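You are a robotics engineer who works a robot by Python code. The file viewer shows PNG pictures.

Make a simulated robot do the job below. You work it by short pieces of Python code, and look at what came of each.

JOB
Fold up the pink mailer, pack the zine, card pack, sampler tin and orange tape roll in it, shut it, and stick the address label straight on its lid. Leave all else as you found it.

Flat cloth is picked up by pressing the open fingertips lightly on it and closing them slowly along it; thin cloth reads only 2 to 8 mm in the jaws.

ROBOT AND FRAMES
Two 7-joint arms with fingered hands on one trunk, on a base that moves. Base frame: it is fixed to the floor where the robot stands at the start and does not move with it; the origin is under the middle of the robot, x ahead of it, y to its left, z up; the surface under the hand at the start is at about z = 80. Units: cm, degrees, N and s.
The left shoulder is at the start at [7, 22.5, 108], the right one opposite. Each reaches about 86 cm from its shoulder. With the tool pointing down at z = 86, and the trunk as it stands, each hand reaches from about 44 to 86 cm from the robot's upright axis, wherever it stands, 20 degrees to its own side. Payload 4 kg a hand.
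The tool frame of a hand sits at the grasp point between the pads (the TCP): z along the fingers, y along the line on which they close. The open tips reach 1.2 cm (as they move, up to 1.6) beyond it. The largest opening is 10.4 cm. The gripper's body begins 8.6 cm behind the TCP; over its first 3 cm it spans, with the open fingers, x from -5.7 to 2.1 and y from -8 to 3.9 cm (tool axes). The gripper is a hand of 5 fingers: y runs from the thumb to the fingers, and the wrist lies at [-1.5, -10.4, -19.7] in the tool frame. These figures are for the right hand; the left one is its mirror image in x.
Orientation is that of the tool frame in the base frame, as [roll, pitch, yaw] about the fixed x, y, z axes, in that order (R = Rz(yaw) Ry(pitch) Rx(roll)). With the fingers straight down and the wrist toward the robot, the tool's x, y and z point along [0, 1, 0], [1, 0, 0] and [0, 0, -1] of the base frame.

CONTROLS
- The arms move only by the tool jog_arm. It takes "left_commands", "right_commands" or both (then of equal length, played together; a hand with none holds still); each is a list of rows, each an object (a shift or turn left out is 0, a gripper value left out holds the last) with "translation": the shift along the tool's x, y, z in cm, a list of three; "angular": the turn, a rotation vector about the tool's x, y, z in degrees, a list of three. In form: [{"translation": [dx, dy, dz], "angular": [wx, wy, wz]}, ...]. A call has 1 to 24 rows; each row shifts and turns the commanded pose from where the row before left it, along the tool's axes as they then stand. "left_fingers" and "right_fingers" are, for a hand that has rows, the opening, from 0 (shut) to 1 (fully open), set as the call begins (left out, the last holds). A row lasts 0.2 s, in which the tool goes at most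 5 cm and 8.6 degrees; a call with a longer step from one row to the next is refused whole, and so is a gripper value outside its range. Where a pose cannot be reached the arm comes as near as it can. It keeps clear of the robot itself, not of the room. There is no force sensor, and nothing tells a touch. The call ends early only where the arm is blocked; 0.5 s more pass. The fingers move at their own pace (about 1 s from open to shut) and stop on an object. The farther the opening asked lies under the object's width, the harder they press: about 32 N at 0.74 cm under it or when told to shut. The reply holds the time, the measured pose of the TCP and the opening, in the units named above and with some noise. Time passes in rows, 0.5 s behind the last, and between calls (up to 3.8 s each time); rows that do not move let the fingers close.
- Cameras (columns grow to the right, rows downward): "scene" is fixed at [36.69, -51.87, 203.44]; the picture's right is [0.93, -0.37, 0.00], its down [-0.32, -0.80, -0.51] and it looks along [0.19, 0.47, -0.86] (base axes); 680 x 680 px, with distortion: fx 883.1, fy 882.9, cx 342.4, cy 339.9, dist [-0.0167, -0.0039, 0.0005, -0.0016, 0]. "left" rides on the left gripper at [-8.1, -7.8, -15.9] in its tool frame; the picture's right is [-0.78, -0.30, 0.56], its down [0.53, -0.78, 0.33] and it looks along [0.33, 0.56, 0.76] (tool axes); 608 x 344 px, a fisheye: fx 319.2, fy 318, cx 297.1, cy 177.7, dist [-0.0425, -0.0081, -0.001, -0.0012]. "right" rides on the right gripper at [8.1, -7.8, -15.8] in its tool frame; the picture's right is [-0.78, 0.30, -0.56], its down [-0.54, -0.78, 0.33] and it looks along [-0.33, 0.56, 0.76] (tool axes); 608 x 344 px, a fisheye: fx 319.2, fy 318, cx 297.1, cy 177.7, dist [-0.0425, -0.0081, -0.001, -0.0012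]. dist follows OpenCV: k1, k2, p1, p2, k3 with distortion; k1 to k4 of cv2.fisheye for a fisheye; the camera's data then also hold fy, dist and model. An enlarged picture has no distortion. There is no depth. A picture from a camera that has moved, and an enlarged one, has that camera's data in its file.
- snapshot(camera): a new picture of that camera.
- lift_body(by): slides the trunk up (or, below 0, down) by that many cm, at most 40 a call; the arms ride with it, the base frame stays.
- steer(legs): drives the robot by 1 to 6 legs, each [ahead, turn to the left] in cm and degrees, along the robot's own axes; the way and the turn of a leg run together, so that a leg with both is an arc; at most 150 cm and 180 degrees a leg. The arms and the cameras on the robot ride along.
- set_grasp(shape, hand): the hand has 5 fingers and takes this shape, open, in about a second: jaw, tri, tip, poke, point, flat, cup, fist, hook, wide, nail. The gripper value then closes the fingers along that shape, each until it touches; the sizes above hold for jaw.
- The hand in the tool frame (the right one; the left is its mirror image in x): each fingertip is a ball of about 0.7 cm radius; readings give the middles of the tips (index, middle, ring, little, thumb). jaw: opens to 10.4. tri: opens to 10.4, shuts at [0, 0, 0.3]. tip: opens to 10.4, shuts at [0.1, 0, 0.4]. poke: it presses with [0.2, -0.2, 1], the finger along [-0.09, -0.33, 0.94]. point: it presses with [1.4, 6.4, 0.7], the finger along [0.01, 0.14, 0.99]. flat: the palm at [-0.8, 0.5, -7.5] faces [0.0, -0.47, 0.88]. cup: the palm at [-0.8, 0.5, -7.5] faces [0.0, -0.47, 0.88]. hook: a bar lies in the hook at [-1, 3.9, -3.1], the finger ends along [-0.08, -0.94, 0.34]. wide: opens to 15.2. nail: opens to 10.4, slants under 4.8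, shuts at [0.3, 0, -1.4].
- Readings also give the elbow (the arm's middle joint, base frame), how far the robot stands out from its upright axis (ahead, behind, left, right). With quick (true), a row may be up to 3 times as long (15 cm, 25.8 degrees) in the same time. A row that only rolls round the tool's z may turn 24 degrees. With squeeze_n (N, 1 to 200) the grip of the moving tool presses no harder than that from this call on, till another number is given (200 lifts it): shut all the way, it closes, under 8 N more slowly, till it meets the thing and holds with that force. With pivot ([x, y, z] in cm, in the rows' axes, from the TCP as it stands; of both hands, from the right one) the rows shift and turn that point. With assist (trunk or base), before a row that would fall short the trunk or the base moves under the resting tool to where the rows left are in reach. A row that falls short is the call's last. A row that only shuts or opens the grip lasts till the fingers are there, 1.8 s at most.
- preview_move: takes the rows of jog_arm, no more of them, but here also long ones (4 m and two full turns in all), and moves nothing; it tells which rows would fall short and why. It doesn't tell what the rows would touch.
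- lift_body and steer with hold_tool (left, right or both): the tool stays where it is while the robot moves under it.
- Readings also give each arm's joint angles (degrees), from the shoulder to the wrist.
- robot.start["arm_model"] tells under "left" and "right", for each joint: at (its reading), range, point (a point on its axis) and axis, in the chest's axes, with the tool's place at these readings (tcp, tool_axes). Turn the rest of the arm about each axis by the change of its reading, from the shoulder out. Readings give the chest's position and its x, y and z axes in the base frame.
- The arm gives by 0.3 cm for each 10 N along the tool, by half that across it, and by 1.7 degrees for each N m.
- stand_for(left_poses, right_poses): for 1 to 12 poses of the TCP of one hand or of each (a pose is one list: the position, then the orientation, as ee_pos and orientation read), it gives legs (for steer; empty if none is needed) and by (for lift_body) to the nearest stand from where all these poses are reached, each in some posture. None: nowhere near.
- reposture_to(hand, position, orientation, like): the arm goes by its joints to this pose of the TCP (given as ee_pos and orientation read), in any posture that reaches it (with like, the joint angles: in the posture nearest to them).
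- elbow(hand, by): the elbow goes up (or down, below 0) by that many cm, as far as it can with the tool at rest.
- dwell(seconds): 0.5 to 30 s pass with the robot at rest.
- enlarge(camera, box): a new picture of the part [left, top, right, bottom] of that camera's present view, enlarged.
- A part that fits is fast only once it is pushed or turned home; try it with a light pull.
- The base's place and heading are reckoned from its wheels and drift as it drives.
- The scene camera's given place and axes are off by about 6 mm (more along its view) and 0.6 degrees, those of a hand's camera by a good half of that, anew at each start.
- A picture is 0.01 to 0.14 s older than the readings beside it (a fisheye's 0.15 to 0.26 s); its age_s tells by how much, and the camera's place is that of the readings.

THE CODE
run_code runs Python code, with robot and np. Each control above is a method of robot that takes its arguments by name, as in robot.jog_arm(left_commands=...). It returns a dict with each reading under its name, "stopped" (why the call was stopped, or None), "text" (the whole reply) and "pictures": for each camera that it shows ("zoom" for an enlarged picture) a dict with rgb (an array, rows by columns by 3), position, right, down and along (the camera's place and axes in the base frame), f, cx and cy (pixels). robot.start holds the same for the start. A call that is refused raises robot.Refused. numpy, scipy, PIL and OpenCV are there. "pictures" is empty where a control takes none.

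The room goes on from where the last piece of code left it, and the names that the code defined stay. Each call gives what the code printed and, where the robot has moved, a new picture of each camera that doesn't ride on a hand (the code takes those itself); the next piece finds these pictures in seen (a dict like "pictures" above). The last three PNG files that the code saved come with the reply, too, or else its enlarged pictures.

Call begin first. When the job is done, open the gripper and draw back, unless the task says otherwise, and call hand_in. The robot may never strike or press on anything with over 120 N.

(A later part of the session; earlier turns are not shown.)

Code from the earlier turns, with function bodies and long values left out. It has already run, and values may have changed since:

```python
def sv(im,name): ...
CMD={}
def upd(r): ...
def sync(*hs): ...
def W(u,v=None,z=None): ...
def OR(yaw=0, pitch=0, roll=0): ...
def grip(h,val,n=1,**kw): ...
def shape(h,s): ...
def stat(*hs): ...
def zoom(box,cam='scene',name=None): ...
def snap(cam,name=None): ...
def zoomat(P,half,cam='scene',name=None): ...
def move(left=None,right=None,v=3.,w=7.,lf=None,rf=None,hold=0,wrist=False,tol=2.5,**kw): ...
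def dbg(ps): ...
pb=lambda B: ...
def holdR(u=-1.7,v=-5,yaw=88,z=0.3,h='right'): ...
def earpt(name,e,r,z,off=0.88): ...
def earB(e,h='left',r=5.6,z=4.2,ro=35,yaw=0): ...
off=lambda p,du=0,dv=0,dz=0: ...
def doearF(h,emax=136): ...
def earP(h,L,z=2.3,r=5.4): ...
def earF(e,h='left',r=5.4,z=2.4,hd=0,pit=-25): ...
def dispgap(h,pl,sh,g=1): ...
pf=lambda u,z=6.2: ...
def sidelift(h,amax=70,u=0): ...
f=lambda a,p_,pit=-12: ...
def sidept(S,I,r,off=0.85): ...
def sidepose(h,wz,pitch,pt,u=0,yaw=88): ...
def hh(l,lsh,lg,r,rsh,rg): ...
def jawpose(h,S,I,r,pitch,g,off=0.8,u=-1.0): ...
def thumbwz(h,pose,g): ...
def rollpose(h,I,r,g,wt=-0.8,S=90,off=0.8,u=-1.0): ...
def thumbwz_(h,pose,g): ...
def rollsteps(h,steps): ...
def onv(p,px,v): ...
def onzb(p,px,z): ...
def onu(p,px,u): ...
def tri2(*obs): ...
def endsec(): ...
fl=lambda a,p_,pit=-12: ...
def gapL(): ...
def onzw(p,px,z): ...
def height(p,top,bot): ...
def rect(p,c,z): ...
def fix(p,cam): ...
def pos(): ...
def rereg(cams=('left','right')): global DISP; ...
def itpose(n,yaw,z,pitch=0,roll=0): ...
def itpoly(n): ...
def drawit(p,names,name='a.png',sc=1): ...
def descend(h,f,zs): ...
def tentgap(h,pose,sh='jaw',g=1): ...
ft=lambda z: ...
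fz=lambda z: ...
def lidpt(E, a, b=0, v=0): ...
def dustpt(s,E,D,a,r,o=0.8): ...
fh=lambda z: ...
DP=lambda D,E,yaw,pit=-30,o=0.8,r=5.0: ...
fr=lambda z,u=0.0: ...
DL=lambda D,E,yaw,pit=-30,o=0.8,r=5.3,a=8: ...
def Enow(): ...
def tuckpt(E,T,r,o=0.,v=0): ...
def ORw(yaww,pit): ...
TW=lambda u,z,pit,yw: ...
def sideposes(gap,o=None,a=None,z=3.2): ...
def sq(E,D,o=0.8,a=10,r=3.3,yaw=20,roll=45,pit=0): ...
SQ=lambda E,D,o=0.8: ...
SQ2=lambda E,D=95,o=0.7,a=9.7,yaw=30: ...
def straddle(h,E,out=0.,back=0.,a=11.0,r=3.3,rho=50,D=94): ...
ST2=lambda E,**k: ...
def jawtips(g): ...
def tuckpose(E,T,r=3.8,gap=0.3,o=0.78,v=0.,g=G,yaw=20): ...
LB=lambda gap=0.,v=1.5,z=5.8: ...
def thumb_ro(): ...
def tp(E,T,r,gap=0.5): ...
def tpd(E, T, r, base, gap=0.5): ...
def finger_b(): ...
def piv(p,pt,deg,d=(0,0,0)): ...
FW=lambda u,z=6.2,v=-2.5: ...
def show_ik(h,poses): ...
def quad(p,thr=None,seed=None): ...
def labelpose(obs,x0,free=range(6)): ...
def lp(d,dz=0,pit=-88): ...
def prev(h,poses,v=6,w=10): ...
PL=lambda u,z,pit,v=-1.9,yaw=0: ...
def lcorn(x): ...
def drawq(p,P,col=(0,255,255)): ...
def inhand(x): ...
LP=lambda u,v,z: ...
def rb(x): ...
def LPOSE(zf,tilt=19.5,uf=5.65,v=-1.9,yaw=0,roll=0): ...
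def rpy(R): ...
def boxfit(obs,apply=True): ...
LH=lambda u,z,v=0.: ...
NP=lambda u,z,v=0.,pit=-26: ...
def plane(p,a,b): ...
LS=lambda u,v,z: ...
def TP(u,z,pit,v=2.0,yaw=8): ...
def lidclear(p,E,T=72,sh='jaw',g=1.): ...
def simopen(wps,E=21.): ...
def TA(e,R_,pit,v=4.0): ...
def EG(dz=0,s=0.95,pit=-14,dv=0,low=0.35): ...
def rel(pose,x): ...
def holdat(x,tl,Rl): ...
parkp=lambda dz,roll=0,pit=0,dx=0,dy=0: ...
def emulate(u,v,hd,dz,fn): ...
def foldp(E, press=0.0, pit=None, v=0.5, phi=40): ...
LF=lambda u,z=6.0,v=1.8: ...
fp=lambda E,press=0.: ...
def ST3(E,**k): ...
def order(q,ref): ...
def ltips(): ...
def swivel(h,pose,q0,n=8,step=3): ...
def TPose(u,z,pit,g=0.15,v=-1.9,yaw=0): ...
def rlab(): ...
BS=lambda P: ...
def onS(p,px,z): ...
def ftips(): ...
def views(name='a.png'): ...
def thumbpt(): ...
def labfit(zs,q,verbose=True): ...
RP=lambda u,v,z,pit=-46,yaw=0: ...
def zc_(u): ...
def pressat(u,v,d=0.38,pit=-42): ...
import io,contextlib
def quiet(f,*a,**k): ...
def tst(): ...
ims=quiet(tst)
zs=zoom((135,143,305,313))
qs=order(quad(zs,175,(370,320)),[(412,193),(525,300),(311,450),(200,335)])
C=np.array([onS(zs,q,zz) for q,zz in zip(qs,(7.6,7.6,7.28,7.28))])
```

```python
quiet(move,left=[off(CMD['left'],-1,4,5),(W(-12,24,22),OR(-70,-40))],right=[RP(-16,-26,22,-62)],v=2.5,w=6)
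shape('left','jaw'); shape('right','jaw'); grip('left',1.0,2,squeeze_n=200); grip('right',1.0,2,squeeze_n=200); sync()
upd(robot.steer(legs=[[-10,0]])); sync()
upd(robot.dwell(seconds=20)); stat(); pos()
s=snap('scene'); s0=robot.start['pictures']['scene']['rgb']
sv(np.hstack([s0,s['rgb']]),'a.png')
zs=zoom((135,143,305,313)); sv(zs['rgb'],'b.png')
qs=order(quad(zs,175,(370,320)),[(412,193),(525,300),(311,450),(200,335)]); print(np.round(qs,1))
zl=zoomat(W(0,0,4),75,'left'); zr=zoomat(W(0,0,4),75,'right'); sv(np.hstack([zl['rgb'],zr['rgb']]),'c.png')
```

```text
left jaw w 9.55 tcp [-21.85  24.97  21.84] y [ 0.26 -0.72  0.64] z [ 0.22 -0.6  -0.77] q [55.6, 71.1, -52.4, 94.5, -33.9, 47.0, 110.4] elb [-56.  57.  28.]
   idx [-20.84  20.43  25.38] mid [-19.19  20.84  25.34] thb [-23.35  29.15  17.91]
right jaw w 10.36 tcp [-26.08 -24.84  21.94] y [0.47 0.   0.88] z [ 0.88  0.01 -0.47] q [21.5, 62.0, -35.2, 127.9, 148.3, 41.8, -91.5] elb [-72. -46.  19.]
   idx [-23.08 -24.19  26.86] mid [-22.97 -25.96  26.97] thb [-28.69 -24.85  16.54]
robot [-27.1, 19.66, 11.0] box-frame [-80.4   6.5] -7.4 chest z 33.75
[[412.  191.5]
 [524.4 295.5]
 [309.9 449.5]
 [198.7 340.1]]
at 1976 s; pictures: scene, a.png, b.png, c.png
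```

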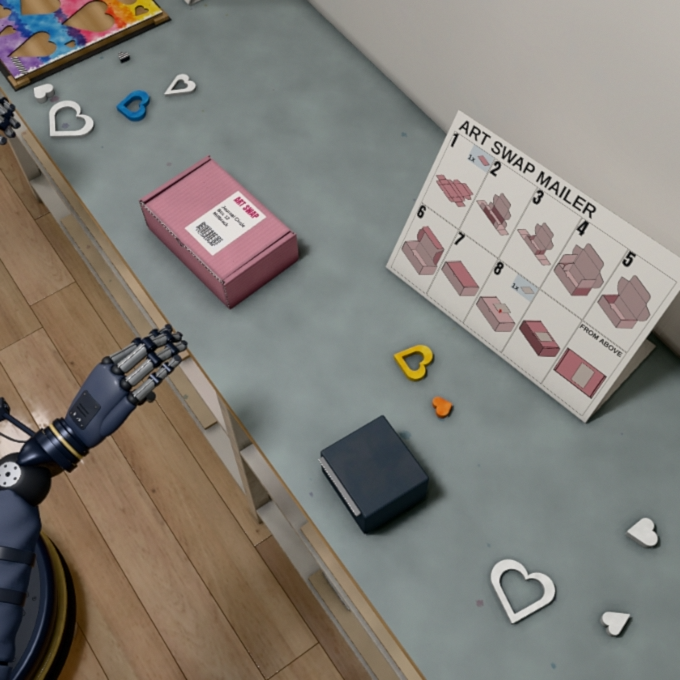

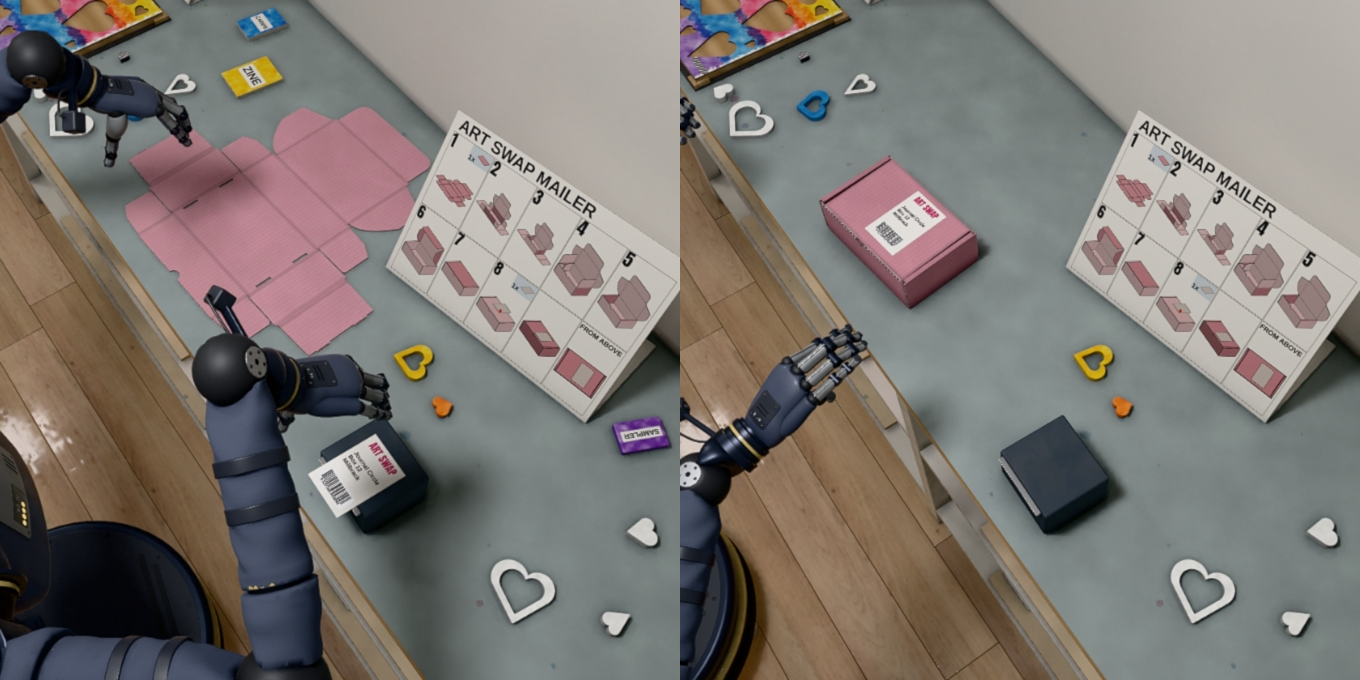

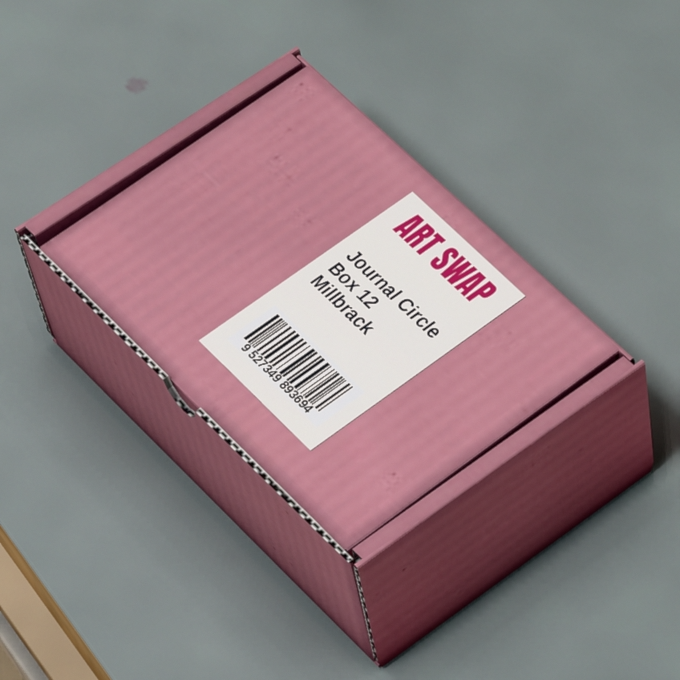

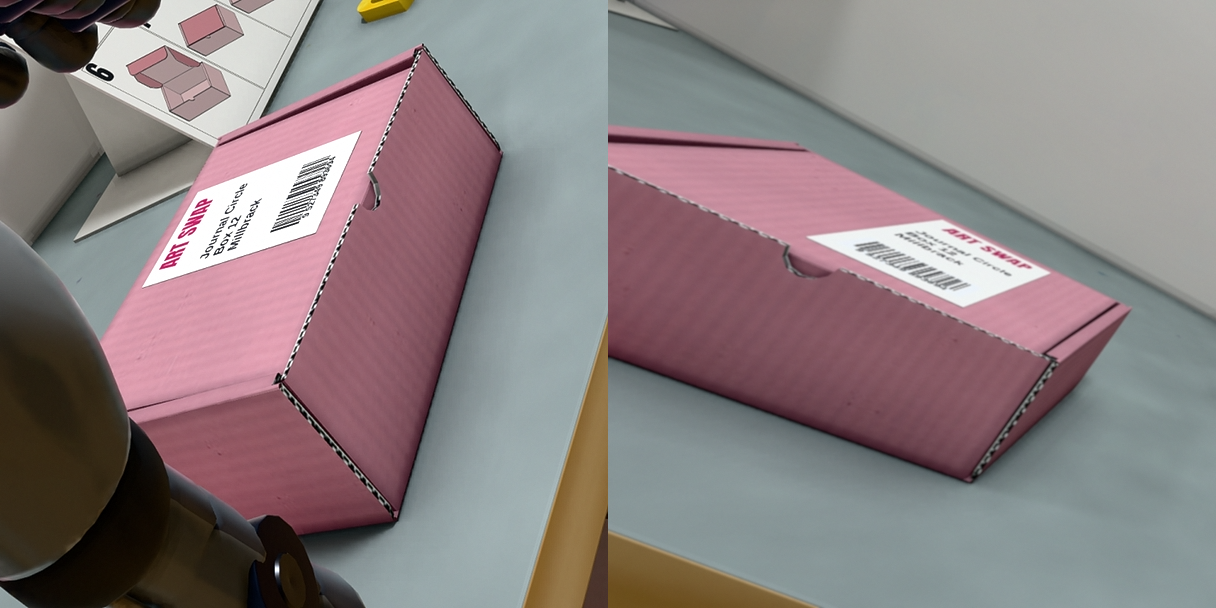

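Request:
hand_in()

```text
Handed in.
```

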